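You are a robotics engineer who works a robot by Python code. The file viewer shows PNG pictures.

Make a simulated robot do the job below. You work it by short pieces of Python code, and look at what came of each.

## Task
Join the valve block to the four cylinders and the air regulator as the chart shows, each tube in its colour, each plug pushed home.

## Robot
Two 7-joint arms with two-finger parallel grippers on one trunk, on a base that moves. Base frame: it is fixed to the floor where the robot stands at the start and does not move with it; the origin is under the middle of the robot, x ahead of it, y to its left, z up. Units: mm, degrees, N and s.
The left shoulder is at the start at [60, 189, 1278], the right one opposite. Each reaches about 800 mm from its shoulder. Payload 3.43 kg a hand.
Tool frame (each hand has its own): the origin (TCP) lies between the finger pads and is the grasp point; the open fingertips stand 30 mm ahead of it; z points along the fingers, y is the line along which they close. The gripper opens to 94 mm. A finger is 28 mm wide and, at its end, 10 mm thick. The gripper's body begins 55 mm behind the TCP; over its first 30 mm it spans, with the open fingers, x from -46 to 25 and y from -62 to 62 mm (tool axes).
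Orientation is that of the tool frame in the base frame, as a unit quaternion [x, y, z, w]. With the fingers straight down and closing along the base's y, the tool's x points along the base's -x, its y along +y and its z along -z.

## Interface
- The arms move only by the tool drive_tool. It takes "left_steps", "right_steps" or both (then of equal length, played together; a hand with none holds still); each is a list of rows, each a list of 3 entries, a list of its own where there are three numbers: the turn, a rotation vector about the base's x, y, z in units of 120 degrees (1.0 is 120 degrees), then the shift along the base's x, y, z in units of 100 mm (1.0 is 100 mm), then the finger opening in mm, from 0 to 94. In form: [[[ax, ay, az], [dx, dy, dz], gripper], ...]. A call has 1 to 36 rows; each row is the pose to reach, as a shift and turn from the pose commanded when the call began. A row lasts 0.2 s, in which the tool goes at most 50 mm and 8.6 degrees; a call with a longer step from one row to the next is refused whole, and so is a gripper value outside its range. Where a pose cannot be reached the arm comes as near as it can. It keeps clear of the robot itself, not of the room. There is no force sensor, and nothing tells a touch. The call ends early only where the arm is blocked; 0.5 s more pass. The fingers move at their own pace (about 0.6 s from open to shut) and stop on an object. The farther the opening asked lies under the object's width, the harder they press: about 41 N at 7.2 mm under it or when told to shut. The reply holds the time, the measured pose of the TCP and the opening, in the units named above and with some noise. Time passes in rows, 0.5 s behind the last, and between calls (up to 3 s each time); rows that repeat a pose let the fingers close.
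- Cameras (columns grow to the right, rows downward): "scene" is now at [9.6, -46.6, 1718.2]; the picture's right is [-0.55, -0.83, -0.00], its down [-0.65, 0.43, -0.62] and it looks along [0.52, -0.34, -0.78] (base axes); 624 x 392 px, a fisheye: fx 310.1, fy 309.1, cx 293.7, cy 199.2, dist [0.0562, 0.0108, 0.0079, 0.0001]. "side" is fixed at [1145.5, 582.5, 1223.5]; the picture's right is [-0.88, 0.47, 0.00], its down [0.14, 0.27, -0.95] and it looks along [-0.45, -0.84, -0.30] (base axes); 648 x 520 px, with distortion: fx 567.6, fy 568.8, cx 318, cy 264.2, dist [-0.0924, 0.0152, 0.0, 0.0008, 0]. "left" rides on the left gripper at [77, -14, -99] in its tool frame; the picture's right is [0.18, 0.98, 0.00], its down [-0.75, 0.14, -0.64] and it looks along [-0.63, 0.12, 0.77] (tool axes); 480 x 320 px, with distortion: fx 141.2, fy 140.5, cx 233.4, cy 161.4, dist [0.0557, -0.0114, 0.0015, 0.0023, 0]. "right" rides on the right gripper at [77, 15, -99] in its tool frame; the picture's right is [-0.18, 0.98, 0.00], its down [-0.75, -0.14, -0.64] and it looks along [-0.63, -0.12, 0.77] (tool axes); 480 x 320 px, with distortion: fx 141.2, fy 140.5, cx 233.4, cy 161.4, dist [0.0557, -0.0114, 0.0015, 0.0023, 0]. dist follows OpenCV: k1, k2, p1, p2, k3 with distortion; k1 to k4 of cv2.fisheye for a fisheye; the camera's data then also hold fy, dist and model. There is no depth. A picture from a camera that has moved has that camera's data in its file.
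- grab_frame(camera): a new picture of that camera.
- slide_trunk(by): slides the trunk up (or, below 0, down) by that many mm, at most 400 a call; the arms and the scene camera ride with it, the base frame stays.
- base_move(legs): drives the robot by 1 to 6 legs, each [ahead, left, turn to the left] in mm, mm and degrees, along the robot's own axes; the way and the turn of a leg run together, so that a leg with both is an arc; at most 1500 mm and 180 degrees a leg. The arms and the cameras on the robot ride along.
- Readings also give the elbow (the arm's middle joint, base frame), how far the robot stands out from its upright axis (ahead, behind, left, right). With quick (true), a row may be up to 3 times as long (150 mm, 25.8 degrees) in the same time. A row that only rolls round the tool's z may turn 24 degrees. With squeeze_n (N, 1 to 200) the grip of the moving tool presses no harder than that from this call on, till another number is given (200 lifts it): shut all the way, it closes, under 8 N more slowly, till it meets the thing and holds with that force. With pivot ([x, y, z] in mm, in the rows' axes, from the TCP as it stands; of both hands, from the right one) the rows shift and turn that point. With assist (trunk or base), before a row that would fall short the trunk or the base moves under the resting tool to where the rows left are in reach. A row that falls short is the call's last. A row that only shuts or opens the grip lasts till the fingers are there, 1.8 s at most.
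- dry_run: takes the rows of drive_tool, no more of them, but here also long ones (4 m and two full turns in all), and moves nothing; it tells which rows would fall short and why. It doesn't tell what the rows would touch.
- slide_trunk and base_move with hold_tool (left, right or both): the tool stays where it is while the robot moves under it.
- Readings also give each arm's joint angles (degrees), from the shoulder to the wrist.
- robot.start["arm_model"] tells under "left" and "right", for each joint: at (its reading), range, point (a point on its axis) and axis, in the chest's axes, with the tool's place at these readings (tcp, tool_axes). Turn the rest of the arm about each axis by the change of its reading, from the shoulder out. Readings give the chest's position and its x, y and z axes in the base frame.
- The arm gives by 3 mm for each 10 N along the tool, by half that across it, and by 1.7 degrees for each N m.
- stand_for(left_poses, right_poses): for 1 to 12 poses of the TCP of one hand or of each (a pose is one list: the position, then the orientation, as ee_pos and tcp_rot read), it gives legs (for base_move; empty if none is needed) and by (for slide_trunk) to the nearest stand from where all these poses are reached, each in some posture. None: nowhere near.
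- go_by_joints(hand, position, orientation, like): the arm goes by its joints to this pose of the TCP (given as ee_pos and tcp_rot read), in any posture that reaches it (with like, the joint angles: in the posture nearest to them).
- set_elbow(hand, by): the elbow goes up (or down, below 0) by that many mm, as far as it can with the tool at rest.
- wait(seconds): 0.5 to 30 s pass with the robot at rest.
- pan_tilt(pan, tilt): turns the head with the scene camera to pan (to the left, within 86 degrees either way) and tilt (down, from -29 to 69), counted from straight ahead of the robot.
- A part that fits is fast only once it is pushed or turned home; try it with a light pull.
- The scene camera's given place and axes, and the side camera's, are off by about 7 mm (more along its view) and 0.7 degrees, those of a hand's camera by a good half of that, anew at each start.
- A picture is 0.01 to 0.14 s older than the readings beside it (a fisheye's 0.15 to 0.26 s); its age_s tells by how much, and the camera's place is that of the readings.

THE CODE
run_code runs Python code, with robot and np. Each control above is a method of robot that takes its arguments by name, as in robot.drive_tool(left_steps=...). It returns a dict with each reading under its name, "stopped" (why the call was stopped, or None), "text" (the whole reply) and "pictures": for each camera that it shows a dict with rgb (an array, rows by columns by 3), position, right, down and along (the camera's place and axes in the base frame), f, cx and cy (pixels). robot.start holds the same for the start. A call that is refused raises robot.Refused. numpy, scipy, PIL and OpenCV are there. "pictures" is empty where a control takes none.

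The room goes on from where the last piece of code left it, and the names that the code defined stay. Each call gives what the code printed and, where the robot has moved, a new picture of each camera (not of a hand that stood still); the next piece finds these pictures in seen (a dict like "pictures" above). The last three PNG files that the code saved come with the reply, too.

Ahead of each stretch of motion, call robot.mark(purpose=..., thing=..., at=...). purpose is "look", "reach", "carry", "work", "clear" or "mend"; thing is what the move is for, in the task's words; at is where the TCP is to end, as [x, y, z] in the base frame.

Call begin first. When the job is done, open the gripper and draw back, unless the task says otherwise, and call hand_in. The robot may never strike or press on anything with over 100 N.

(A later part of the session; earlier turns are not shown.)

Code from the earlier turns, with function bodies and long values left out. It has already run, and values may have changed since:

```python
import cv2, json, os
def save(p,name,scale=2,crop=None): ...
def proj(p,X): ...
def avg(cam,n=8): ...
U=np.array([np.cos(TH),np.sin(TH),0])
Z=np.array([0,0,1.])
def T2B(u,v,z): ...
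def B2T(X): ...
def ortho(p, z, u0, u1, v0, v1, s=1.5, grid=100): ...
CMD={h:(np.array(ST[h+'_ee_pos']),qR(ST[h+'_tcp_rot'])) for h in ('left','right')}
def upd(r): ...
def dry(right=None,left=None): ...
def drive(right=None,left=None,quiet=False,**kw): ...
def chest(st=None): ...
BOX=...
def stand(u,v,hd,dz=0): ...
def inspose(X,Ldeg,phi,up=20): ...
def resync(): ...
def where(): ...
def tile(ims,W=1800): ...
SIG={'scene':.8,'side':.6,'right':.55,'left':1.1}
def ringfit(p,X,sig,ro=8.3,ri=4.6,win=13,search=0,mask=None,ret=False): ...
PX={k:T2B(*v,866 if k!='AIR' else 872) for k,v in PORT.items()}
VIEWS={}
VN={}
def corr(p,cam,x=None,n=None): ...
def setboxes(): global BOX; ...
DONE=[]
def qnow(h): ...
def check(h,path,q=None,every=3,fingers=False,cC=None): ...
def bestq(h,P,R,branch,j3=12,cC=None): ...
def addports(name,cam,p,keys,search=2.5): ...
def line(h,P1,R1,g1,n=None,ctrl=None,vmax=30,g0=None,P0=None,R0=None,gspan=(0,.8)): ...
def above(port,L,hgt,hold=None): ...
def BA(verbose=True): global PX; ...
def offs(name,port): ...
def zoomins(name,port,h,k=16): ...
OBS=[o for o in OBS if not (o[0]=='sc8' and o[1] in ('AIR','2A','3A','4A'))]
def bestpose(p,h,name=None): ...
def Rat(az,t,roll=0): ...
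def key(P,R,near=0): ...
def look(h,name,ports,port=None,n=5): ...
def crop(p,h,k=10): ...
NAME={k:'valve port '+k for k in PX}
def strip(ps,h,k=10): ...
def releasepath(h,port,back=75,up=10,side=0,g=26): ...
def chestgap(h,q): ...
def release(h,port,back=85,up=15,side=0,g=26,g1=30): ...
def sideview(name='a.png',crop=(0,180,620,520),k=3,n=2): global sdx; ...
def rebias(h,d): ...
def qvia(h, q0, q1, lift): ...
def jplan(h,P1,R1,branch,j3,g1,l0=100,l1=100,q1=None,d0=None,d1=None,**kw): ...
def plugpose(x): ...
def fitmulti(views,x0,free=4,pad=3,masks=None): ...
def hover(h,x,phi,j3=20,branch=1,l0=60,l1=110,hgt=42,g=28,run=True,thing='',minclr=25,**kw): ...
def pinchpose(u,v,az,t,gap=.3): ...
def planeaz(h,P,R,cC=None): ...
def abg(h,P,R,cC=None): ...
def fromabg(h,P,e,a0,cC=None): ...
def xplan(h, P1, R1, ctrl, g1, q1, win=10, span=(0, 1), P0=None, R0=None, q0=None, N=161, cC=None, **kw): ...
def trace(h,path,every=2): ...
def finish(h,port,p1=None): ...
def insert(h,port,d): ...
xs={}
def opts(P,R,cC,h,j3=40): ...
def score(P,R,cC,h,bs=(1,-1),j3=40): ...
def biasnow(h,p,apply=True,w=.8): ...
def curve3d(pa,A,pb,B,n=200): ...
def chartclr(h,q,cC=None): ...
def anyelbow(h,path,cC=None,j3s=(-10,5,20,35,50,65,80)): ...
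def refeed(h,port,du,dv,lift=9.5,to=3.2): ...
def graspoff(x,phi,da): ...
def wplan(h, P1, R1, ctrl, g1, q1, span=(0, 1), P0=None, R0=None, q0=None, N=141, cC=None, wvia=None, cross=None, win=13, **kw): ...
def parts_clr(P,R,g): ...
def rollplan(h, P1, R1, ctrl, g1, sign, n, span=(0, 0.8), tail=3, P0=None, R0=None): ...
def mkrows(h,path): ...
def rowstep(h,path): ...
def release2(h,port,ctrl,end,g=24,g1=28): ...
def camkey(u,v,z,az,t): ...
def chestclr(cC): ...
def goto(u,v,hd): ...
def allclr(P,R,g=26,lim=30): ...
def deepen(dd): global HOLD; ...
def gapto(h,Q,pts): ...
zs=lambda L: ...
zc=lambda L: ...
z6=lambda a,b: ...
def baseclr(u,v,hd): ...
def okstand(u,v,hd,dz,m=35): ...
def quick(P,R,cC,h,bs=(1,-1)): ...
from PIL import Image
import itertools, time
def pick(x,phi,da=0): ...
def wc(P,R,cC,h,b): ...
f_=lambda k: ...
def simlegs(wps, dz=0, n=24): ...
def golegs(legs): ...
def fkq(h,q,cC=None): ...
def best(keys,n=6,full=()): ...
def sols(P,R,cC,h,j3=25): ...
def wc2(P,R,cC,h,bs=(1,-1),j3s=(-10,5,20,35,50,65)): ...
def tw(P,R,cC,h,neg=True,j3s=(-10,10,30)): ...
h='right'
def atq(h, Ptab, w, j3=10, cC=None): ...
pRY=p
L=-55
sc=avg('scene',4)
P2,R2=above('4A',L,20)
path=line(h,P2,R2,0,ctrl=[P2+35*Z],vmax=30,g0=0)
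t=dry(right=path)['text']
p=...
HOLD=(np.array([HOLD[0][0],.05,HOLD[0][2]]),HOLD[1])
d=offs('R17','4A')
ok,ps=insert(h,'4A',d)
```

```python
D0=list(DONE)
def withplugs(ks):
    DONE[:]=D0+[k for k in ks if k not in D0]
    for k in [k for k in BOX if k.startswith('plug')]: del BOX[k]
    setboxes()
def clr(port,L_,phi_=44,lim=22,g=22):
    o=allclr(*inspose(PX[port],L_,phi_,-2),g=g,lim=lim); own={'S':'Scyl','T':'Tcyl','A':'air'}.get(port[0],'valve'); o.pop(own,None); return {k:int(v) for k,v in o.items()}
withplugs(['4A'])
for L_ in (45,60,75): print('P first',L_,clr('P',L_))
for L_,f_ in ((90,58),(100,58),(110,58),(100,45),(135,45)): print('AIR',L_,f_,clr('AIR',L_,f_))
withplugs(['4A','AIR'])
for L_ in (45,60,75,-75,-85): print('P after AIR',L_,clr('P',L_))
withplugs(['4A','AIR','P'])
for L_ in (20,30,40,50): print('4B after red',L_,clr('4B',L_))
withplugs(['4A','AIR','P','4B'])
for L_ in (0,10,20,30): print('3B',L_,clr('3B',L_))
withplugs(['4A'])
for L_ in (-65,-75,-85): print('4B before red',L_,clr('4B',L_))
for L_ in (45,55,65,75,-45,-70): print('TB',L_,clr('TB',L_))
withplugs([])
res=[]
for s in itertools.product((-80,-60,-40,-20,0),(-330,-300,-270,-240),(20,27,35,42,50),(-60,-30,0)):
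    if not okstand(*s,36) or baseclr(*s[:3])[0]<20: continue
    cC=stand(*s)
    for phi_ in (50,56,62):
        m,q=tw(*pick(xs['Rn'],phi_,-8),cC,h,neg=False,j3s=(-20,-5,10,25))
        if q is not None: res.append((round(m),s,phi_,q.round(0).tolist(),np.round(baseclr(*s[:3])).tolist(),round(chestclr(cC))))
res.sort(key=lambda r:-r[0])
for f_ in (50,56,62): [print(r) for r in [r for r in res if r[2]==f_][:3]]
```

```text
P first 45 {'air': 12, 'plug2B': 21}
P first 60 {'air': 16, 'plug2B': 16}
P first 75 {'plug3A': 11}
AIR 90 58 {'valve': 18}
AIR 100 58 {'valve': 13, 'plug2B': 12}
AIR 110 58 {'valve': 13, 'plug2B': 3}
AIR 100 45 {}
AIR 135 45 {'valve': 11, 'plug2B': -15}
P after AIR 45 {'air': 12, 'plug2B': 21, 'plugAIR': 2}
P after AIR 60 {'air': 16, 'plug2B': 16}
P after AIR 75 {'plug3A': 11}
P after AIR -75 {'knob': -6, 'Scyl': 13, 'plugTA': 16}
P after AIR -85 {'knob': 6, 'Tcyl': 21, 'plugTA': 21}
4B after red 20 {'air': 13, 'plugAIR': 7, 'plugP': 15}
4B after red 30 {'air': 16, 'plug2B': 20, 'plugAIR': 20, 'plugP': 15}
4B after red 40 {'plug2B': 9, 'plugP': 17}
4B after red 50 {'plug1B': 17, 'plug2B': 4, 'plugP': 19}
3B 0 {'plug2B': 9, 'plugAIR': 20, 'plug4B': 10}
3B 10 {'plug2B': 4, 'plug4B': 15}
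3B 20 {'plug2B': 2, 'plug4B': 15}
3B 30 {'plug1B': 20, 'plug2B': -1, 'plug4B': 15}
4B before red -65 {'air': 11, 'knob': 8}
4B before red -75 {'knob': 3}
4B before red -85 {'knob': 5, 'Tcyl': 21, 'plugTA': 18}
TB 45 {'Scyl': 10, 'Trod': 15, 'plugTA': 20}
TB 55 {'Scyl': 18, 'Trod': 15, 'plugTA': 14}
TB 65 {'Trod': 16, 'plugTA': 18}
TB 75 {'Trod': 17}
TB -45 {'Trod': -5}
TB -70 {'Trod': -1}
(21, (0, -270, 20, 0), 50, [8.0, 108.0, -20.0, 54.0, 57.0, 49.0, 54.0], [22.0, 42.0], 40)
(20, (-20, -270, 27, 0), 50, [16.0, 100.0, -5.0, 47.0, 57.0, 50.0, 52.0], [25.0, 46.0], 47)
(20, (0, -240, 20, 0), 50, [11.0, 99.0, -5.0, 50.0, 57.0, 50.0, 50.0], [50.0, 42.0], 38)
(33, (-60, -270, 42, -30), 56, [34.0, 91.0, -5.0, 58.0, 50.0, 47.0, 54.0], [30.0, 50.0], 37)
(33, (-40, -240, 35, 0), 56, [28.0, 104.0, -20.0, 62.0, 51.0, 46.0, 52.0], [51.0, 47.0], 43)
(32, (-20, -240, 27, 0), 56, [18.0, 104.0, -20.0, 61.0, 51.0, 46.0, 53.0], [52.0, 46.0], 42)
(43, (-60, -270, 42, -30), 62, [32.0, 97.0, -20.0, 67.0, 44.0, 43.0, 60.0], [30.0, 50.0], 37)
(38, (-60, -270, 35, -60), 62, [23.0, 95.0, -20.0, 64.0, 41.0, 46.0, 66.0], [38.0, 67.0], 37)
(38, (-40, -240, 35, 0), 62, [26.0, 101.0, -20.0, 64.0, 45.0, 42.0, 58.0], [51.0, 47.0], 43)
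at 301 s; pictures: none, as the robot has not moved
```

```python
withplugs(['4A'])
def pinchin(u,v,az,t,gap=.0,z=0):
    # hand pointing along az, camera on the robot's side
    P,R=pinchpose(u,v,az+180,-t,gap); return P+z*Z,R
TK={'pinch':pinchin(704,-272,3,35),'touch':pinchin(190,-480,85,35,0,250),'lay':pinchin(380,-480,85,35),'Y1a':pick(np.array([95,-432,175,0,0.]),44),'TB70':inspose(PX['TB'],70,44,0),'Rn':pick(xs['Rn'],52,-8)}
for k,PR in TK.items(): print(k,key(*PR).round(0),{a:int(b) for a,b in allclr(*PR,g=22,lim=45).items()})
for s in [(-60,-270,42),(-70,-275,45),(-45,-260,36)]:
    for dz in (-30,55,120):
        cC=stand(*s,dz); print(s,dz,np.round(baseclr(*s)).tolist(),round(chestclr(cC)))
        for k in TK:
            if (k=='Rn')!=(dz<0): continue
            print('   ',k,sols(*TK[k],cC,h,15),wc2(*TK[k],cC,h),round(quick(*TK[k],cC,h)[0]))
```

```text
pinch [ 683. -273.  852. -177.  -35.   -0.] {'wall': 39, 'table': 0, 'Scyl': 27}
touch [ 188. -501. 1102.  -95.  -35.    0.] {}
lay [ 378. -501.  852.  -95.  -35.    0.] {'table': 0}
Y1a [ 129. -435.  852.  175.   46.    0.] {'chart': 37, 'table': 0}
TB70 [ 385. -321.  882.   70.  -44.    0.] {'table': 30, 'air': 33, 'knob': 41, 'Scyl': 34, 'Sfeet': 44, 'Tcyl': -19, 'Tfeet': 24, 'Trod': 18, 'plugTA': 22}
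Rn [ 599. -185.  853.   96.   38.    0.] {'table': 0, 'air': 20, 'knob': 29, 'Scyl': 30}
(-60, -270, 42) -30 [30.0, 50.0] 37
    Rn [35, 84, 16, 40, 51, 52, 53] tw 104 c31Scyl g151 | [35, 84, 16, 40, -129, -52, -127] tw -255 c31Scyl g151 60 36
(-60, -270, 42) 55 [30.0, 50.0] 77
    pinch [31, 95, 16, 38, -124, 6, 131] tw 6 c24Scyl g134 | [31, 95, 16, 38, 56, -6, -49] tw 6 c24Scyl g134 35 32
    touch [116, -10, 80, 90, 14, 54, -172] tw -157 c180chart g53 | [116, 34, 16, 132, -158, -33, -1] tw -159 c180chart g54 130 29
    lay [86, 76, 36, 61, 44, 40, -171] tw -126 c50table g136 | [86, 84, 16, 76, -132, -37, 4] tw -127 c50table g144 170 117
    Y1a [67, 93, 16, 103, -50, 19, 34] tw -15 c37chart g121 | [67, 93, 16, 103, 130, -19, -146] tw -15 c37chart g121 25 150
    TB70 [13, 75, 36, 59, -35, 52, 171] tw 136 c23plugTA g160 | [13, 83, 16, 75, 143, -49, -5] tw 137 c23plugTA g171 90 88
(-60, -270, 42) 120 [30.0, 50.0] 120
    pinch -- -99 -999
    touch [116, 48, 16, 127, 29, 25, 170] tw 199 c180chart g64 | [116, 48, 16, 127, -151, -25, -10] tw -160 c180chart g65 130 50
    lay [86, 98, 16, 59, 44, 40, -171] tw -126 c50table g116 | [86, 98, 16, 59, -136, -40, 9] tw -126 c50table g116 176 72
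    Y1a [67, 104, 16, 87, -40, 22, 24] tw -16 c37chart g98 | [67, 104, 16, 87, 140, -22, -156] tw -16 c37chart g98 25 136
    TB70 [13, 96, 16, 58, -35, 52, 172] tw 136 c23plugTA g143 | [13, 96, 16, 58, 145, -52, -8] tw 136 c23plugTA g143 90 68
(-70, -275, 45) -30 [28.0, 52.0] 39
    Rn [39, 86, 16, 37, 50, 53, 55] tw 105 c31Scyl g147 | [39, 86, 16, 37, -130, -53, -125] tw -254 c31Scyl g147 57 32
(-70, -275, 45) 55 [28.0, 52.0] 80
    pinch [34, 96, 16, 35, -110, 5, 117] tw 6 c24Scyl g129 | [34, 96, 16, 35, 70, -5, -63] tw 6 c24Scyl g129 35 29
    touch [119, -6, 76, 92, 15, 53, -172] tw -156 c180chart g55 | [119, 34, 16, 131, -158, -34, -1] tw -158 c180chart g55 130 30
    lay [89, 79, 28, 66, 45, 40, -171] tw -126 c50table g140 | [89, 85, 16, 75, -133, -38, 6] tw -127 c50table g144 169 112
    Y1a [70, 93, 16, 102, -48, 20, 32] tw -16 c37chart g122 | [70, 93, 16, 102, 132, -20, -148] tw -16 c37chart g122 25 147
    TB70 [17, 76, 32, 62, -36, 52, 172] tw 135 c23plugTA g163 | [17, 83, 16, 74, 143, -49, -6] tw 136 c23plugTA g170 90 91
(-70, -275, 45) 120 [28.0, 52.0] 123
    pinch -- -99 -999
    touch [119, 48, 16, 126, 29, 26, 171] tw 200 c180chart g66 | [119, 48, 16, 126, -151, -26, -9] tw -159 c180chart g66 130 42
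    lay [89, 98, 16, 57, 43, 41, -169] tw -126 c50table g116 | [89, 98, 16, 57, -137, -41, 11] tw -126 c50table g116 176 67
    Y1a [70, 104, 16, 86, -39, 23, 22] tw -16 c37chart g99 | [70, 104, 16, 86, 141, -23, -158] tw -16 c37chart g99 25 132
    TB70 [17, 97, 16, 57, -36, 52, 171] tw 135 c23plugTA g144 | [17, 97, 16, 57, 144, -52, -9] tw 135 c23plugTA g144 90 67
(-45, -260, 36) -30 [37.0, 49.0] 35
    Rn [28, 84, 16, 42, 52, 51, 53] tw 105 c31Scyl g158 | [28, 84, 16, 42, -128, -51, -127] tw -254 c31Scyl g158 62 38
(-45, -260, 36) 55 [37.0, 49.0] 77
    pinch [24, 94, 16, 39, -126, 7, 134] tw 7 c24Scyl g141 | [24, 94, 16, 39, 54, -7, -46] tw 7 c24Scyl g141 35 34
    touch [111, -14, 84, 90, 14, 55, -171] tw -157 c180chart g54 | [111, 34, 16, 134, -158, -32, -2] tw -160 c180chart g54 130 28
    lay [79, 74, 40, 60, 45, 40, -171] tw -126 c50table g132 | [79, 84, 16, 78, -130, -36, 2] tw -127 c50table g143 172 123
    Y1a [59, 93, 16, 104, -50, 17, 36] tw -14 c37chart g120 | [59, 93, 16, 104, 130, -17, -144] tw -14 c37chart g120 25 156
    TB70 [5, 75, 36, 59, -34, 53, 172] tw 137 c23plugTA g153 | [5, 83, 16, 75, 144, -49, -5] tw 138 c23plugTA g163 90 84
(-45, -260, 36) 120 [37.0, 49.0] 121
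    pinch -- -99 -999
    touch [111, 49, 16, 129, 30, 23, 168] tw 198 c180chart g65 | [111, 49, 16, 129, -150, -23, -12] tw -161 c180chart g65 130 71
    lay [79, 94, 24, 55, 45, 40, -171] tw -126 c50table g111 | [79, 97, 16, 61, -134, -39, 7] tw -126 c50table g114 176 77
    Y1a [59, 104, 16, 87, -39, 21, 24] tw -14 c37chart g98 | [59, 104, 16, 87, 141, -21, -156] tw -14 c37chart g98 25 142
    TB70 [5, 96, 16, 57, -34, 52, 172] tw 137 c23plugTA g136 | [5, 96, 16, 57, 146, -52, -8] tw 137 c23plugTA g136 90 68
at 301 s; pictures: none, as the robot has not moved
```

```python
TK.update({'pinch':pinchin(704,-272,3,27),'touch':pinchin(200,-490,85,27,0,250),'lay':pinchin(380,-480,85,27)})
SR=(-52,-268,39)
for dz in (-20,0):
    cC=stand(*SR,dz); print(dz,np.round(baseclr(*SR)).tolist(),round(chestclr(cC)))
    for k in TK: print('   ',k,sols(*TK[k],cC,h,15),wc2(*TK[k],cC,h),round(quick(*TK[k],cC,h)[0]))
legs,rec=simlegs([SR],55)
port='4A'; P0,Rc,_=releasepath(h,port); zt=Rc[:,2]
Pm,Rm,qm=atq(h,(540,-120,1090),(-30,20,0),15); print(qm.round(0),key(Pm,Rm).round(0))
k1=B2T(P0-zt*80); k2=B2T(P0-zt*110+60*Z)
pa=[(P0,Rc,24)]+wplan(h,Pm,Rm,[tuple(k1),tuple(k2),(470,-130,1100)],22,qm,span=(.25,1),P0=P0,R0=Rc,g0=24,cross=-95,wmax=7.6)
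Q=check(h,pa,every=2,fingers=True); t=dry(right=pa)['text']; print(t,rowstep(h,pa),min(chestgap(h,q) for q in Q))
print(gapto(h,Q,[(378,-215,930),(360,-215,955),(320,-210,960),(345,-70,955),(300,-130,965)]))
```

```text
-20 [30.0, 49.0] 43
    pinch [27, 79, 16, 50, -28, 8, 35] tw 7 c42Scyl g168 | [27, 79, 16, 50, 152, -8, -145] tw 7 c42Scyl g168 34 53
    touch [110, 12, 16, 138, 17, 40, -171] tw -154 c125chart g59 | [110, 12, 16, 138, -163, -40, 9] tw -154 c125chart g59 123 10
    lay [79, 51, 48, 76, 48, 30, -171] tw -123 c68table g168 | [79, 67, 16, 98, -122, -26, -3] tw -124 c68table g180 119 183
    Y1a [62, 81, 16, 120, -58, 15, 44] tw -13 c37chart g61 | [62, 81, 16, 120, 122, -15, -136] tw -13 c37chart g61 25 176
    TB70 [9, 60, 36, 74, -34, 52, 172] tw 137 c23plugTA g186 | [9, 69, 16, 88, 144, -49, -5] tw 138 c23plugTA g194 90 84
    Rn [31, 86, 16, 38, 52, 52, 54] tw 105 c31Scyl g150 | [31, 86, 16, 38, -128, -52, -126] tw -254 c31Scyl g150 67 33
0 [30.0, 49.0] 52
    pinch [27, 83, 16, 46, -26, 9, 33] tw 7 c42Scyl g160 | [27, 83, 16, 46, 154, -9, -147] tw 7 c42Scyl g160 34 45
    touch [110, 6, 32, 129, 17, 39, -172] tw -154 c141chart g56 | [110, 17, 16, 138, -161, -35, 6] tw -154 c141chart g56 138 14
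    lay [79, 55, 48, 72, 48, 30, -172] tw -123 c68table g160 | [79, 71, 16, 95, -121, -26, -4] tw -124 c68table g172 134 179
    Y1a [62, 84, 16, 116, -57, 16, 43] tw -13 c37chart g81 | [62, 84, 16, 116, 123, -16, -137] tw -13 c37chart g81 25 167
    TB70 [9, 64, 36, 70, -34, 52, 172] tw 137 c23plugTA g178 | [9, 73, 16, 85, 144, -49, -5] tw 138 c23plugTA g187 90 85
    Rn [31, 93, 12, 35, 51, 52, 55] tw 105 c31Scyl g142 | [31, 91, 16, 31, -129, -53, -124] tw -253 c31Scyl g140 71 24
legs [[-50.2, -184.9, -6.2]] min leg/col/chest [30. 49. 77.]
[ 33.  46.  15.  85. -30.  20.   0.] [ 540. -120. 1090. -143.  -10.   16.]
0 [377. -64. 904.] [  44   81   17   66 -135  -54   17] e 0.000 clr 3 plug4A
2 [394. -88. 942.] [  48   73   18   71 -135  -54   17] e 0.000 clr 29 plug4A
4 [ 410. -105.  983.] [  51   64   20   79 -128  -50   17] e 0.000 clr 70 plug4A
6 [ 419. -111. 1003.] [  52   55   24   87 -116  -43   17] e 0.000 clr 81 knob
8 [ 430. -117. 1024.] [  49   46   27   94 -105  -30   17] e 0.000 clr 83 knob
10 [ 441. -120. 1042.] [  43   39   27   98 -103  -15   19] e 0.000 clr 94 knob
12 [ 450. -122. 1053.] [  37   42   17  105 -110   -1   24] e 0.000 clr 105 knob
14 [ 460. -124. 1064.] [  31   52   -3  117 -103   13   15] e 0.000 clr 114 knob
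16 [ 486. -125. 1082.] [ 29  53  -7 114 -86  18   9] e 0.000 clr 122 knob
18 [ 500. -124. 1088.] [ 30  55  -9 111 -70  18   7] e 0.000 clr 127 knob
20 [ 514. -123. 1090.] [ 31  57 -11 107 -55  19   6] e 0.000 clr 130 knob
22 [ 529. -121. 1091.] [ 33  58 -12 103 -41  18   4] e 0.000 clr 130 knob
24 [ 540. -120. 1090.] [ 33  60 -13 101 -33  18   3] e 0.000 clr 130 knob
rows 25 min clr 3 plug4A at 1 max e 0.000 max dq [ 3.  7. 15.  9.  9.  8.  7.] steps 34.4 7.2
every row is in reach 7.83966240601755 153.0247694429379
[19, 19, 26, 36, 44, 53, 63, 74, 85, 97, 107, 114, 121, 128, 137, 159, 168, 173, 178, 183, 190, 196, 203, 209, 210]
at 301 s; pictures: scene, side
```

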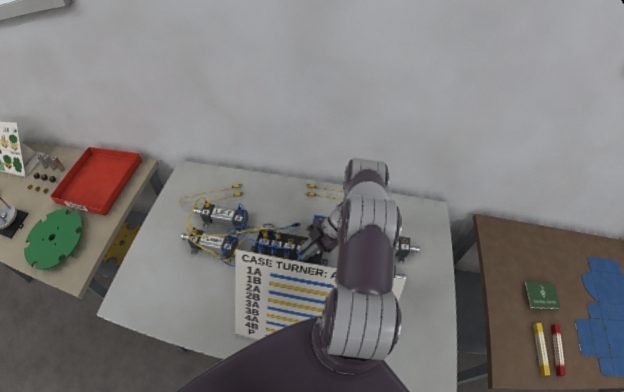

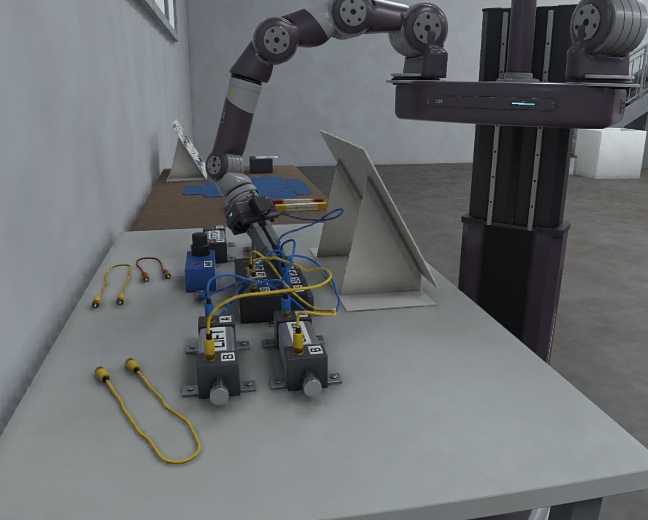

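```python
Pm,Rm,qm=atq(h,(500,-80,1110),(-35,30,10),15); print(qm.round(0),key(Pm,Rm).round(0))
pa=[(P0,Rc,24)]+wplan(h,Pm,Rm,[tuple(k1),tuple(k2),(460,-120,1110)],22,qm,span=(.25,1),P0=P0,R0=Rc,g0=24,wvia=[(17,-115,-25,16),(15,-100,25,14)],wmax=7.6)
Q=check(h,pa,every=2,fingers=True); t=dry(right=pa)['text']; print(t,rowstep(h,pa),min(chestgap(h,q) for q in Q))
if t.startswith('every') and rowstep(h,pa)<8.55:
    robot.mark(purpose='clear',thing='let go of the plug in '+NAME['4A'],at=Pm.tolist())
    drive(right=pa); DONE.append('4A') if '4A' not in DONE else None; D0=list(DONE); setboxes(); print(DONE)
    sideview('a.png',(150,100,400,330),4.5,4)
```

```text
[ 25.  42.  15.  88. -35.  30.  10.] [ 500.  -80. 1110. -140.   -3.   19.]
0 [377. -64. 904.] [  44   81   17   66 -135  -54   17] e 0.000 clr 3 plug4A
2 [394. -88. 943.] [  48   73   18   71 -135  -54   17] e 0.000 clr 30 plug4A
4 [ 411. -105.  990.] [  50   60   21   82 -129  -46   18] e 0.000 clr 76 plug4A
6 [ 421. -111. 1015.] [  48   49   24   91 -120  -32   19] e 0.000 clr 86 knob
8 [ 429. -113. 1035.] [  42   41   26   98 -118  -16   22] e 0.000 clr 94 knob
10 [ 435. -114. 1048.] [  34   44   14  109 -124    1   30] e 0.000 clr 105 knob
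12 [ 442. -114. 1061.] [  27   52   -3  121 -111   17   20] e 0.000 clr 119 knob
14 [ 457. -110. 1083.] [ 22  52  -6 119 -96  27  17] e 0.000 clr 131 chart
16 [ 468. -105. 1095.] [ 22  53  -8 116 -81  28  16] e 0.000 clr 140 knob
18 [ 477.  -99. 1102.] [ 22  54 -10 112 -66  29  15] e 0.000 clr 148 knob
20 [ 487.  -92. 1108.] [ 23  55 -12 109 -52  29  14] e 0.000 clr 154 knob
22 [ 497.  -82. 1110.] [ 25  56 -13 105 -39  28  13] e 0.000 clr 158 knob
23 [ 500.  -80. 1110.] [ 25  56 -13 104 -37  28  12] e 0.000 clr 159 knob
rows 24 min clr 3 plug4A at 1 max e 0.000 max dq [ 4.  7. 15. 10.  8.  9.  5.] steps 35.8 7.4
every row is in reach 8.107962769319448 153.0247694429379
right T [ 500.4  -80.1 1109.2] err(uvz) [0.38, -0.1, -0.84] ang 0.22 w 22.5 q [24.9, 53.4, -7.9, 102.2, -37.3, 28.1, 13.0] chest z 1333.0
['CA', '2A', '1A', 'LA', 'CB', '1B', 'LB', '2B', '3A', 'TA', '4A']
at 307 s; pictures: scene, right, side, a.png
```

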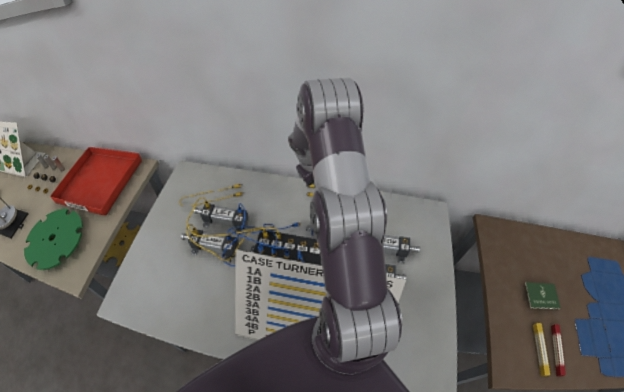

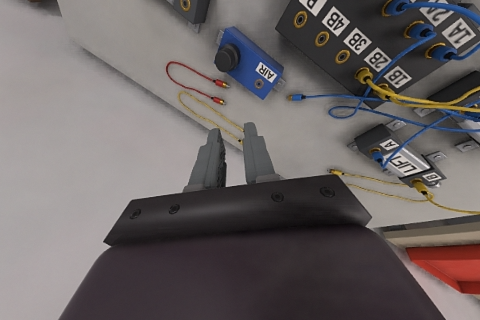

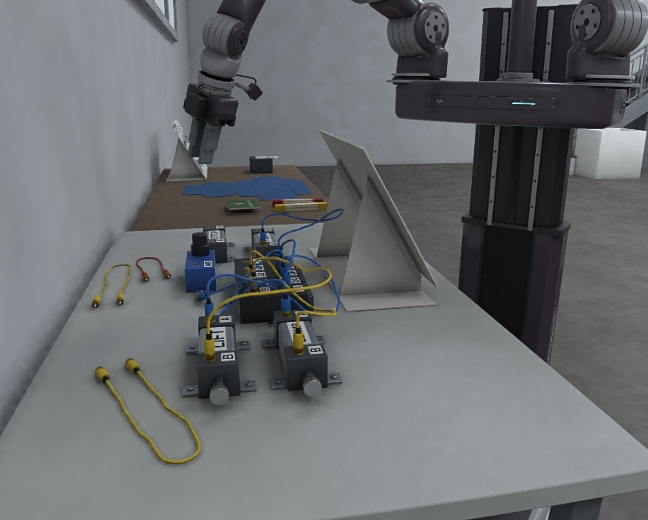

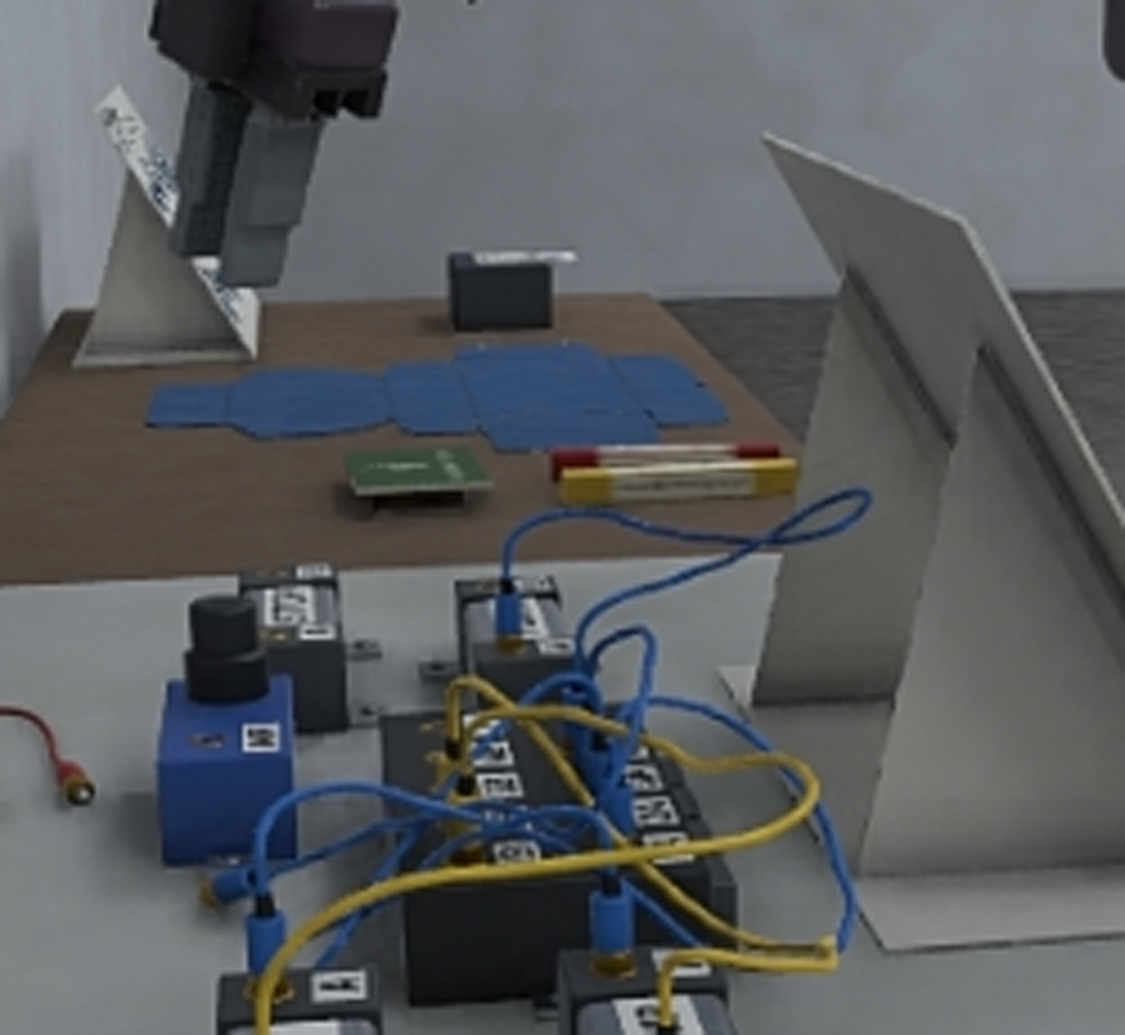

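```python
p=avg(h,10); pics=addports('R18',h,p,['P','4B','3B'],3); print(); BA(False)
cp=corr(p,h,n=VN['R18']); sdx=avg('side',10); cs=corr(sdx,'side')
def zoomat(cp,X,r=16,k=20,gain=1.3):
    c=proj(cp,X)[0]; x0,y0=int(c[0])-r,int(c[1])-r; im=cv2.resize(cp['rgb'][y0:y0+2*r,x0:x0+2*r],None,fx=k,fy=k,interpolation=cv2.INTER_CUBIC); im=np.clip(im*gain,0,255).astype(np.uint8)
    t=(c-[x0,y0]+.5)*k-.5; cv2.drawMarker(im,(int(t[0]),int(t[1])),(0,255,0),cv2.MARKER_CROSS,12,1); print(x0,y0,k); return im
Image.fromarray(tile([zoomat(cp,PX['AIR'],14),zoomat(cp,PX['4B'],14),zoomat(cs,PX['AIR'],14)])).save('a.png'); print([o for o in OBS if o[1]=='AIR'],B2T(PX['AIR']))
```

```text
R18 P outside
R18 4B [423.3 -44.3] amp 71 rel 0.09; R18 3B [423.5  -0.3] amp 72 rel 0.09; 
245 68 20
307 24 20
183 248 20
[('sc2', 'AIR', (np.float64(261.1936037195666), np.float64(206.21871627934567)), 0.25), ('R2', 'AIR', (np.float64(265.1948694450629), np.float64(29.234564145331717)), 0.25)] [524.2 -89.  873.2]
at 307 s; pictures: a.png
```

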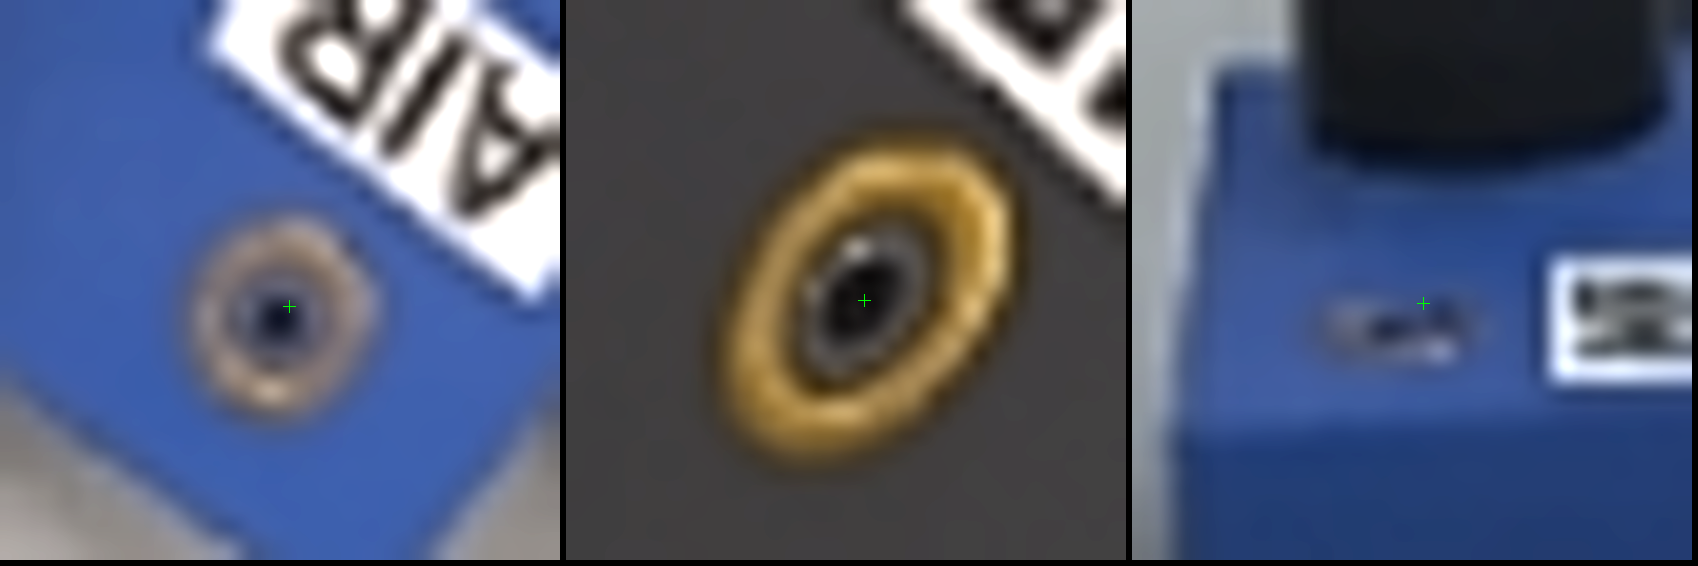

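```python
def addair(name,search=4):
    cam,p_=VIEWS[name]; cp=dict(corr(p_,cam,n=VN.get(name))); I=np.array(p_.get('rgbf',p_['rgb']),float); I[...,2]=0; cp['rgbf']=I
    r=ringfit(cp,PX['AIR'],SIG[cam],win=11.5,search=search)
    if r is None: print(name,'outside'); return
    for o in [o for o in OBS if o[0]==name and o[1]=='AIR']: OBS.remove(o)
    OBS.append((name,'AIR',tuple(r['uv']),.25)); print(name,np.round(r['uv'],2).tolist(),B2T(r['X']).round(1),'amp %.0f rel %.2f'%(r['amp'],r['rel'])); return r['pic']
print({k:v[0] for k,v in VIEWS.items() if v[0]=='side'})
for o in [o for o in OBS if o[1]=='AIR']: OBS.remove(o)
pics=[addair('R18',2.5),addair('R15',2.5)]
sn=[k for k,v in VIEWS.items() if v[0]=='side'][0]; pics.append(addair(sn,2.5))
BA(False); setboxes(); print(B2T(PX['AIR']).round(2).tolist()); Image.fromarray(tile([x_ for x_ in pics if x_ is not None])).save('a.png')
```

```text
{'sd': 'side', 'sd8': 'side'}
R18 [258.54, 83.38] [525.5 -89.2 873.2] amp 63 rel 0.15
R15 [342.33, 107.25] [523.6 -92.1 873.2] amp 70 rel 0.20
sd [196.08, 264.08] [526.1 -79.8 873.2] amp 23 rel 0.41
[526.37, -88.99, 870.34]
at 307 s; pictures: a.png
```

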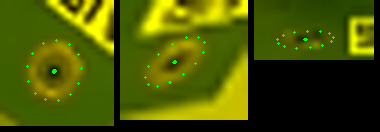

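```python
legs,rec=simlegs([SR],55); Pp,Rp=pinchin(704,-272,3,21)
robot.mark(purpose='reach',thing='the far yellow tube, to bring it within reach',at=Pp.tolist())
r=golegs(legs); s=where(); print(baseclr(*s[:3]),chestclr(stand(*s[:3],-12)))
if chestclr(stand(*s[:3],-12))>35:
    r=robot.slide_trunk(by=1267-s[3]); upd(r); resync(); print(r['stopped'],where(),key(*CMD[h]).round(0),qnow(h).round(0))
    p=avg(h,6); save(p,'b.png',2); biasnow(h,p,apply=False); Image.fromarray(ortho(corr(p,'right'),821.7,600,760,-360,-160,4,20)).save('a.png')
```

```text
legs [[-50.2, -184.9, -6.2]] min leg/col/chest [30. 49. 77.]
(np.float64(-53.4), np.float64(-269.9), 39.0, 1332.7) None [ 585. -323. 1110. -147.   -3.   19.] [ -52.  333. 1296.  132.  -11.  -29.]
(np.float64(29.75009637419953), np.float64(50.23216370836042)) 48.00153457543101
None (np.float64(-53.5), np.float64(-269.7), 39.0, 1267.7) [ 584. -322. 1044. -147.   -3.   19.] [ 25.  53.  -8. 102. -37.  28.  13.]
bias cam [0.28, -0.62, 1.32] meas [0.0, 0.0, 0.0] ang 0.16 0.00
at 310 s; pictures: scene, right, left, side, b.png, a.png
```

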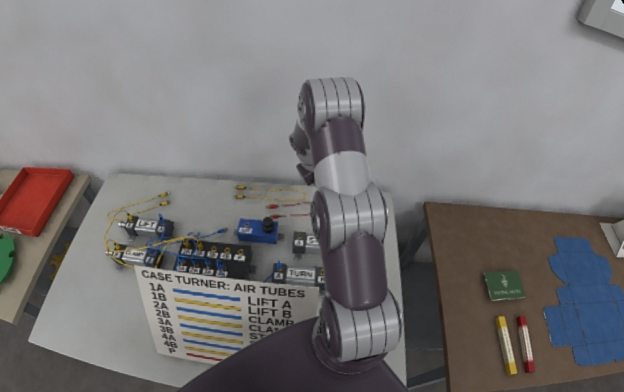

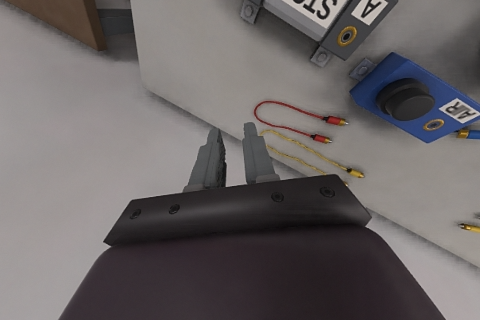

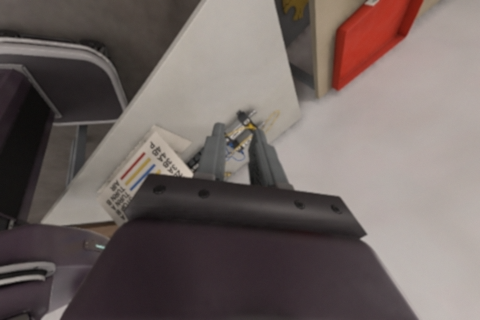

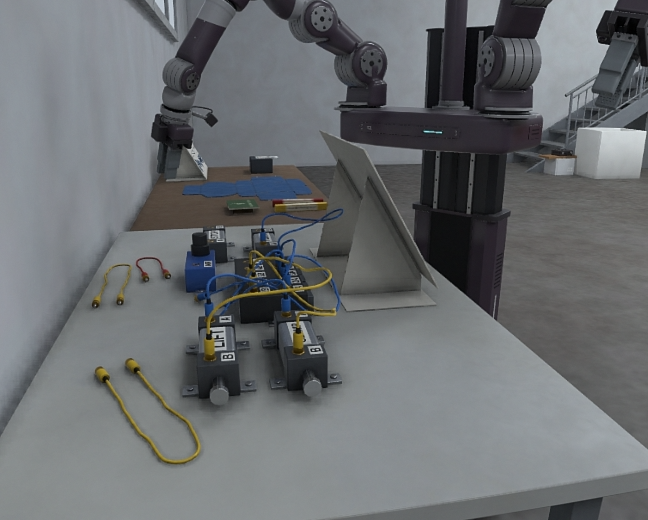

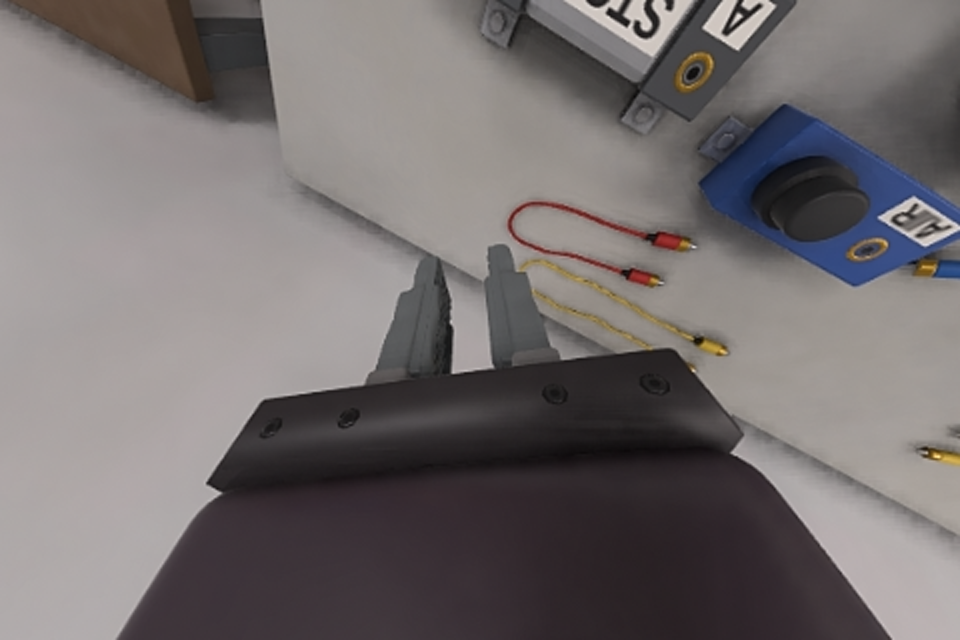

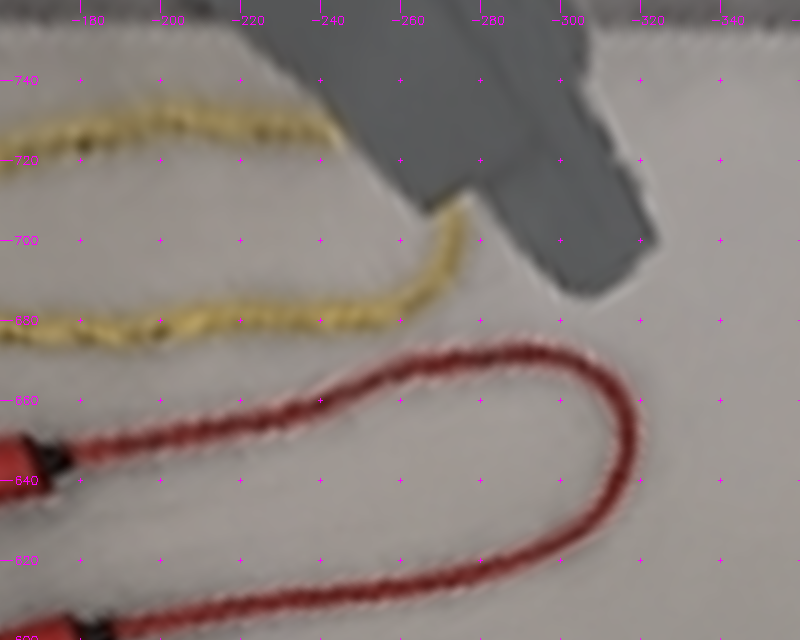

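```python
pp=p; pics=addports('R19',h,p,['SA'],2.5); addair('R19',2.5); BA(False); print(B2T(PX['AIR']).round(2))
xs['Rn'],_=fitmulti([('R19','right',p),('a','right',pRY)],xs['Rn'],3)
Pp,Rp=pinchin(717,-273,0,21,gap=0); Ph=Pp+30*Z-6*U; q1=bestq(h,Ph,Rp,1,0); print(q1.round(0),sols(Pp,Rp,chest(),h,0),{a:int(b) for a,b in allclr(Pp,Rp,g=18,lim=45).items()})
pb=line(h,Ph,Rp,18,ctrl=[T2B(670,-285,990)],vmax=35); full=pb+line(h,Pp,Rp,18,n=3,P0=Ph,R0=Rp,g0=18)
Q=check(h,full,every=2,fingers=True); t=dry(right=full)['text']; print(t,rowstep(h,pb)); m=anyelbow(h,full)
if t.startswith('every') and m>15:
    drive(right=pb); p=avg(h,6); save(p,'b.png',4,(150,60,330,200)); biasnow(h,p,apply=False); Image.fromarray(ortho(corr(p,'right'),821.7,640,760,-330,-220,6,10)).save('a.png')
```

```text
R19 SA [ 497.3 -266.7] amp 78 rel 0.10; R19 [433.26, 124.45] [526.4 -90.3 870.3] amp 84 rel 0.18
[526.5 -89.1 870.2]
fit [593.0, -154.4, 102.9, 0.0, 0.0] rms 1.08
[ 27.  86.   0.  53. -12.  21.  22.] [27, 94, 0, 42, -10, 24, 20] tw 10 c32wall g156 {'wall': 26, 'table': 0}
0 [ 592. -319. 1039.] [ 25  56  -8  99 -35  28  12] e 0.000 clr 120 wall
2 [ 629. -302. 1008.] [ 26  64  -9  89 -28  27  13] e 0.000 clr 91 wall
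4 [ 663. -288.  964.] [ 26  74 -10  77 -21  25  16] e 0.000 clr 61 wall
6 [ 687. -277.  913.] [ 27  85 -11  66 -15  22  20] e 0.000 clr 41 wall
8 [ 696. -273.  883.] [ 27  91 -11  59 -12  20  22] e 0.000 clr 30 table
10 [ 700. -273.  860.] [ 27  97 -12  52 -11  22  21] e 0.000 clr 7 table
11 [ 702. -273.  853.] [ 27  99 -12  49 -10  23  20] e 0.000 clr -0 table
rows 12 min clr -0 table at 11 max e 0.000 max dq [0. 5. 1. 6. 4. 2. 2.] steps 28.6 5.6
every row is in reach 5.57765775751712
chart/wall clr by elbow {-10: 20, 5: 20, 20: 20, 35: 24, 50: 46, 65: 75, 80: 105}
right T [ 695.3 -272.8  883.2] err(uvz) [-0.33, 0.15, 0.62] ang 0.25 w 18.8 q [27.0, 89.2, -8.8, 60.3, -13.4, 19.1, 23.8] chest z 1267.7
bias cam [0.15, 0.81, -0.03] meas [-0.33, 0.15, 0.62] ang 0.21 0.25
at 312 s; pictures: scene, right, side, b.png, a.png
```

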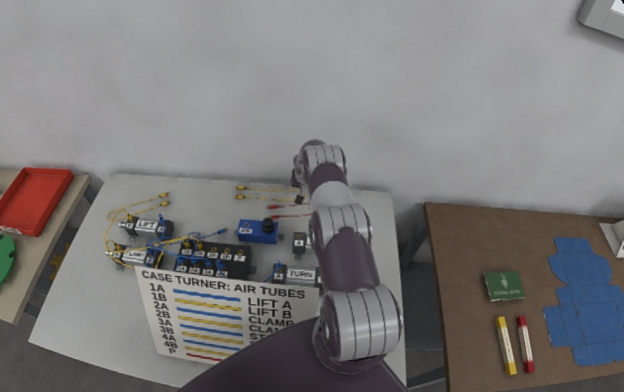

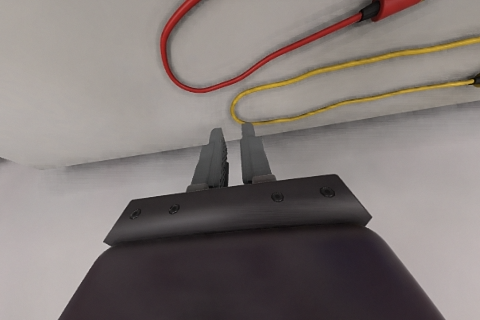

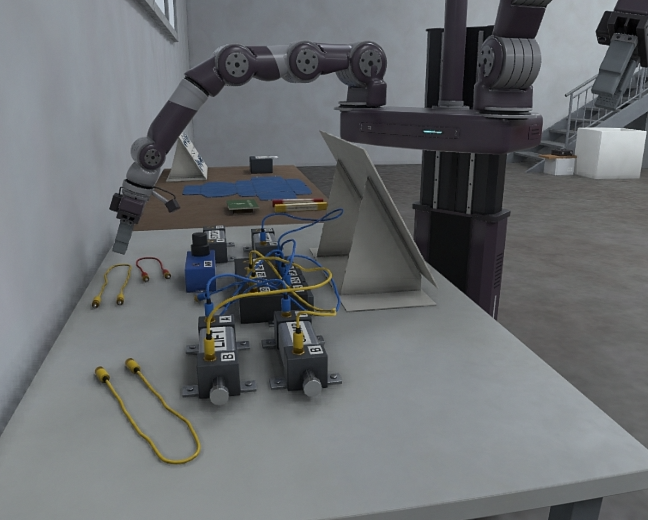

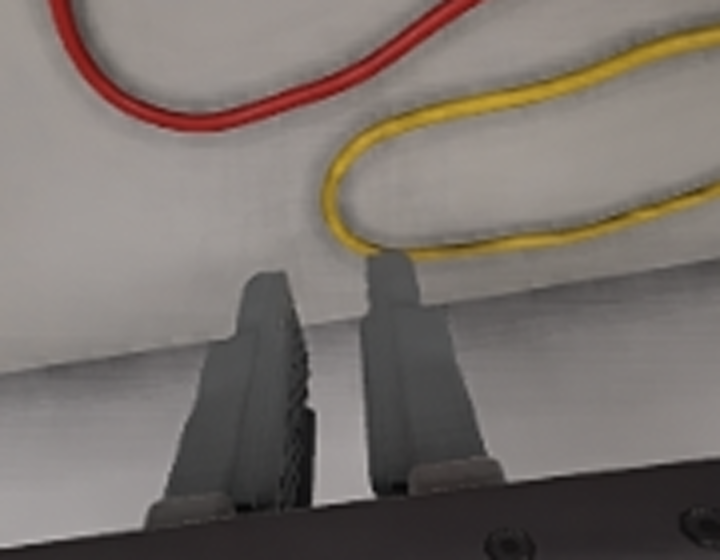

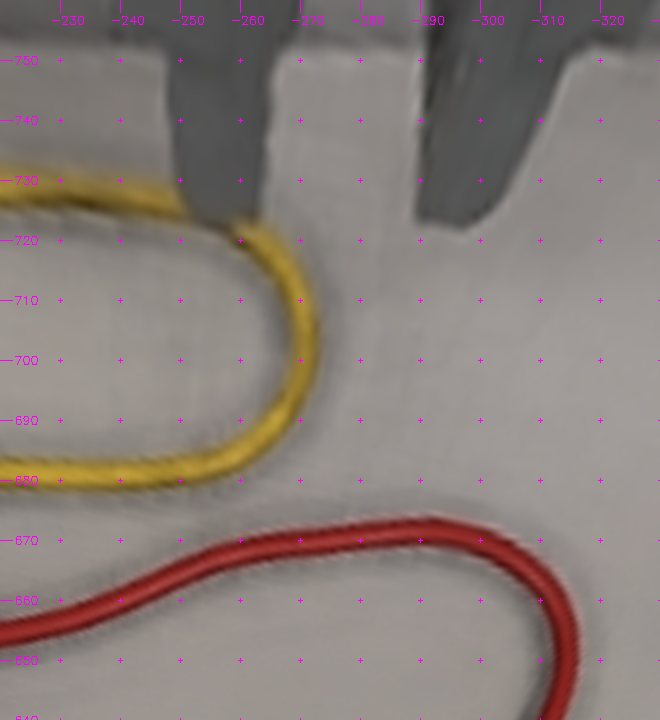

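```python
biasnow(h,p); Pp,Rp=pinchin(716.5,-271,0,21,gap=-.3)
path=line(h,Pp,Rp,18,n=3,ctrl=[Pp+14*Z])+[(Pp,Rp,1.0)]
drive(right=path); p=avg(h,4); save(p,'b.png',4,(150,60,330,200)); sideview('a.png',(70,200,220,320),6,3); print(B2T(bestpose(p,h)[0]),B2T(Pp))
```

```text
bias cam [0.15, 0.81, -0.03] meas [-0.33, 0.15, 0.62] ang 0.21 0.25
right T [ 701.8 -271.7  852.8] err(uvz) [0.72, -0.69, 0.52] ang 0.20 w 1.8 q [27.0, 96.9, -9.8, 50.7, -11.8, 22.1, 22.0] chest z 1267.7
[ 701.5 -271.7  853.2] [ 701.1 -271.   852.3]
at 314 s; pictures: scene, right, side, b.png, a.png
```

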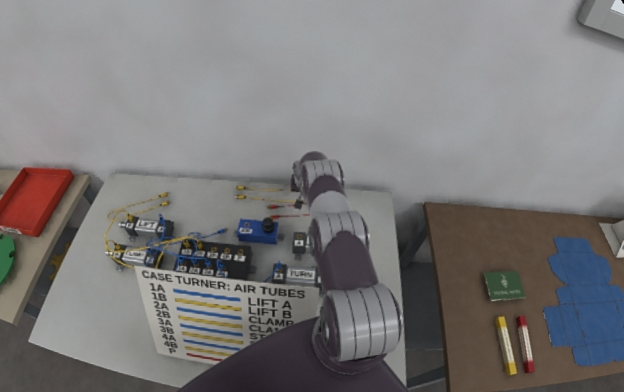

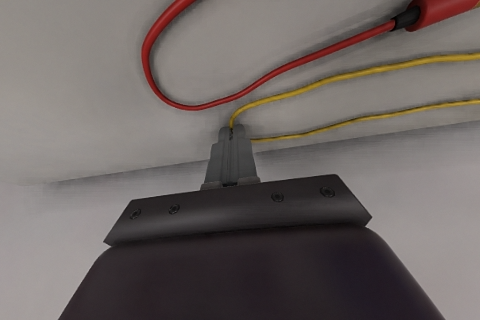

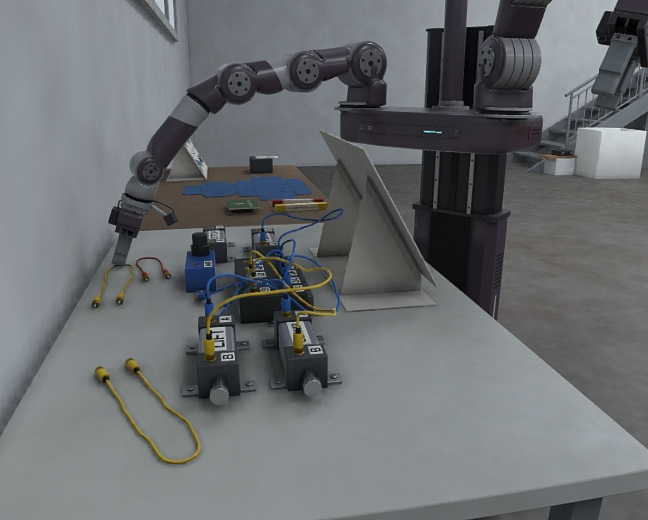

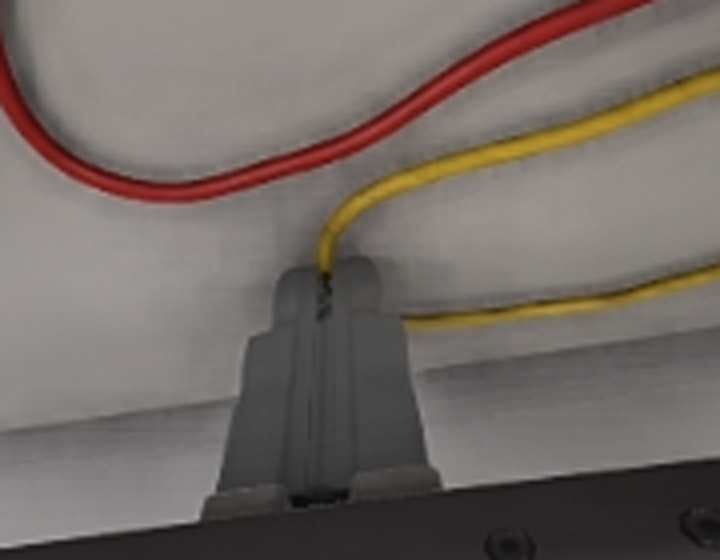

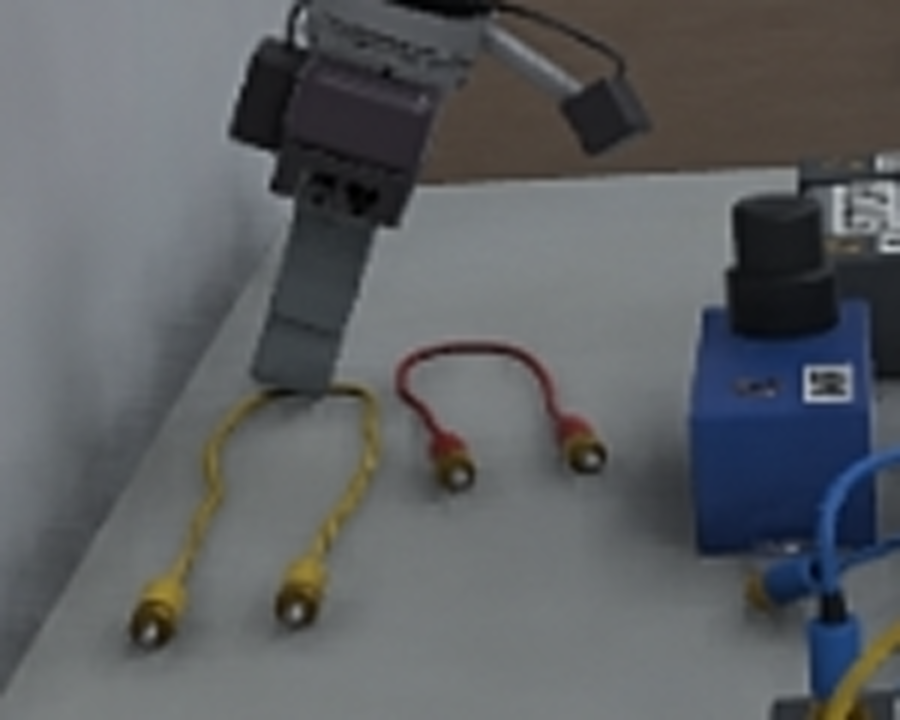

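```python
P1=T2B(685,-225,1175); R1=Rat(183,-30)
path=line(h,P1,R1,1.0,ctrl=[T2B(700,-268,950),T2B(695,-230,1080)],vmax=30,g0=1.0)
Q=check(h,path,every=3,fingers=True); t=dry(right=path)['text']; print(t)
if t.startswith('every'):
    robot.mark(purpose='carry',thing='the far yellow tube to the free table at the front right',at=TK['lay'][0].tolist())
    drive(right=path); sideview('a.png',(60,40,300,320),3.5,2); p=avg(h,2); save(p,'b.png',2)
```

```text
0 [ 701. -271.  861.] [ 27  96 -10  51 -11  22  22] e 0.000 clr 8 table
3 [ 699. -263.  935.] [ 26  81  -9  67 -15  18  26] e 0.000 clr 28 wall
6 [ 696. -249. 1014.] [ 24  69  -9  77 -17  19  28] e 0.000 clr 30 wall
9 [ 692. -235. 1092.] [ 23  60 -11  82 -17  23  28] e 0.000 clr 33 wall
12 [ 686. -226. 1166.] [ 21  52 -13  85 -15  28  26] e 0.000 clr 39 wall
13 [ 685. -225. 1175.] [ 21  52 -14  85 -15  29  26] e 0.000 clr 39 wall
rows 14 min clr 8 table at 0 max e 0.000 max dq [1. 5. 1. 6. 1. 2. 2.] steps 26.6 0.8
every row is in reach
right T [ 686.1 -226.6 1174.3] err(uvz) [1.13, -1.6, -0.7] ang 0.27 w 1.5 q [21.5, 49.0, -9.7, 84.1, -14.7, 28.1, 25.5] chest z 1267.6
at 320 s; pictures: scene, right, side, a.png, b.png
```

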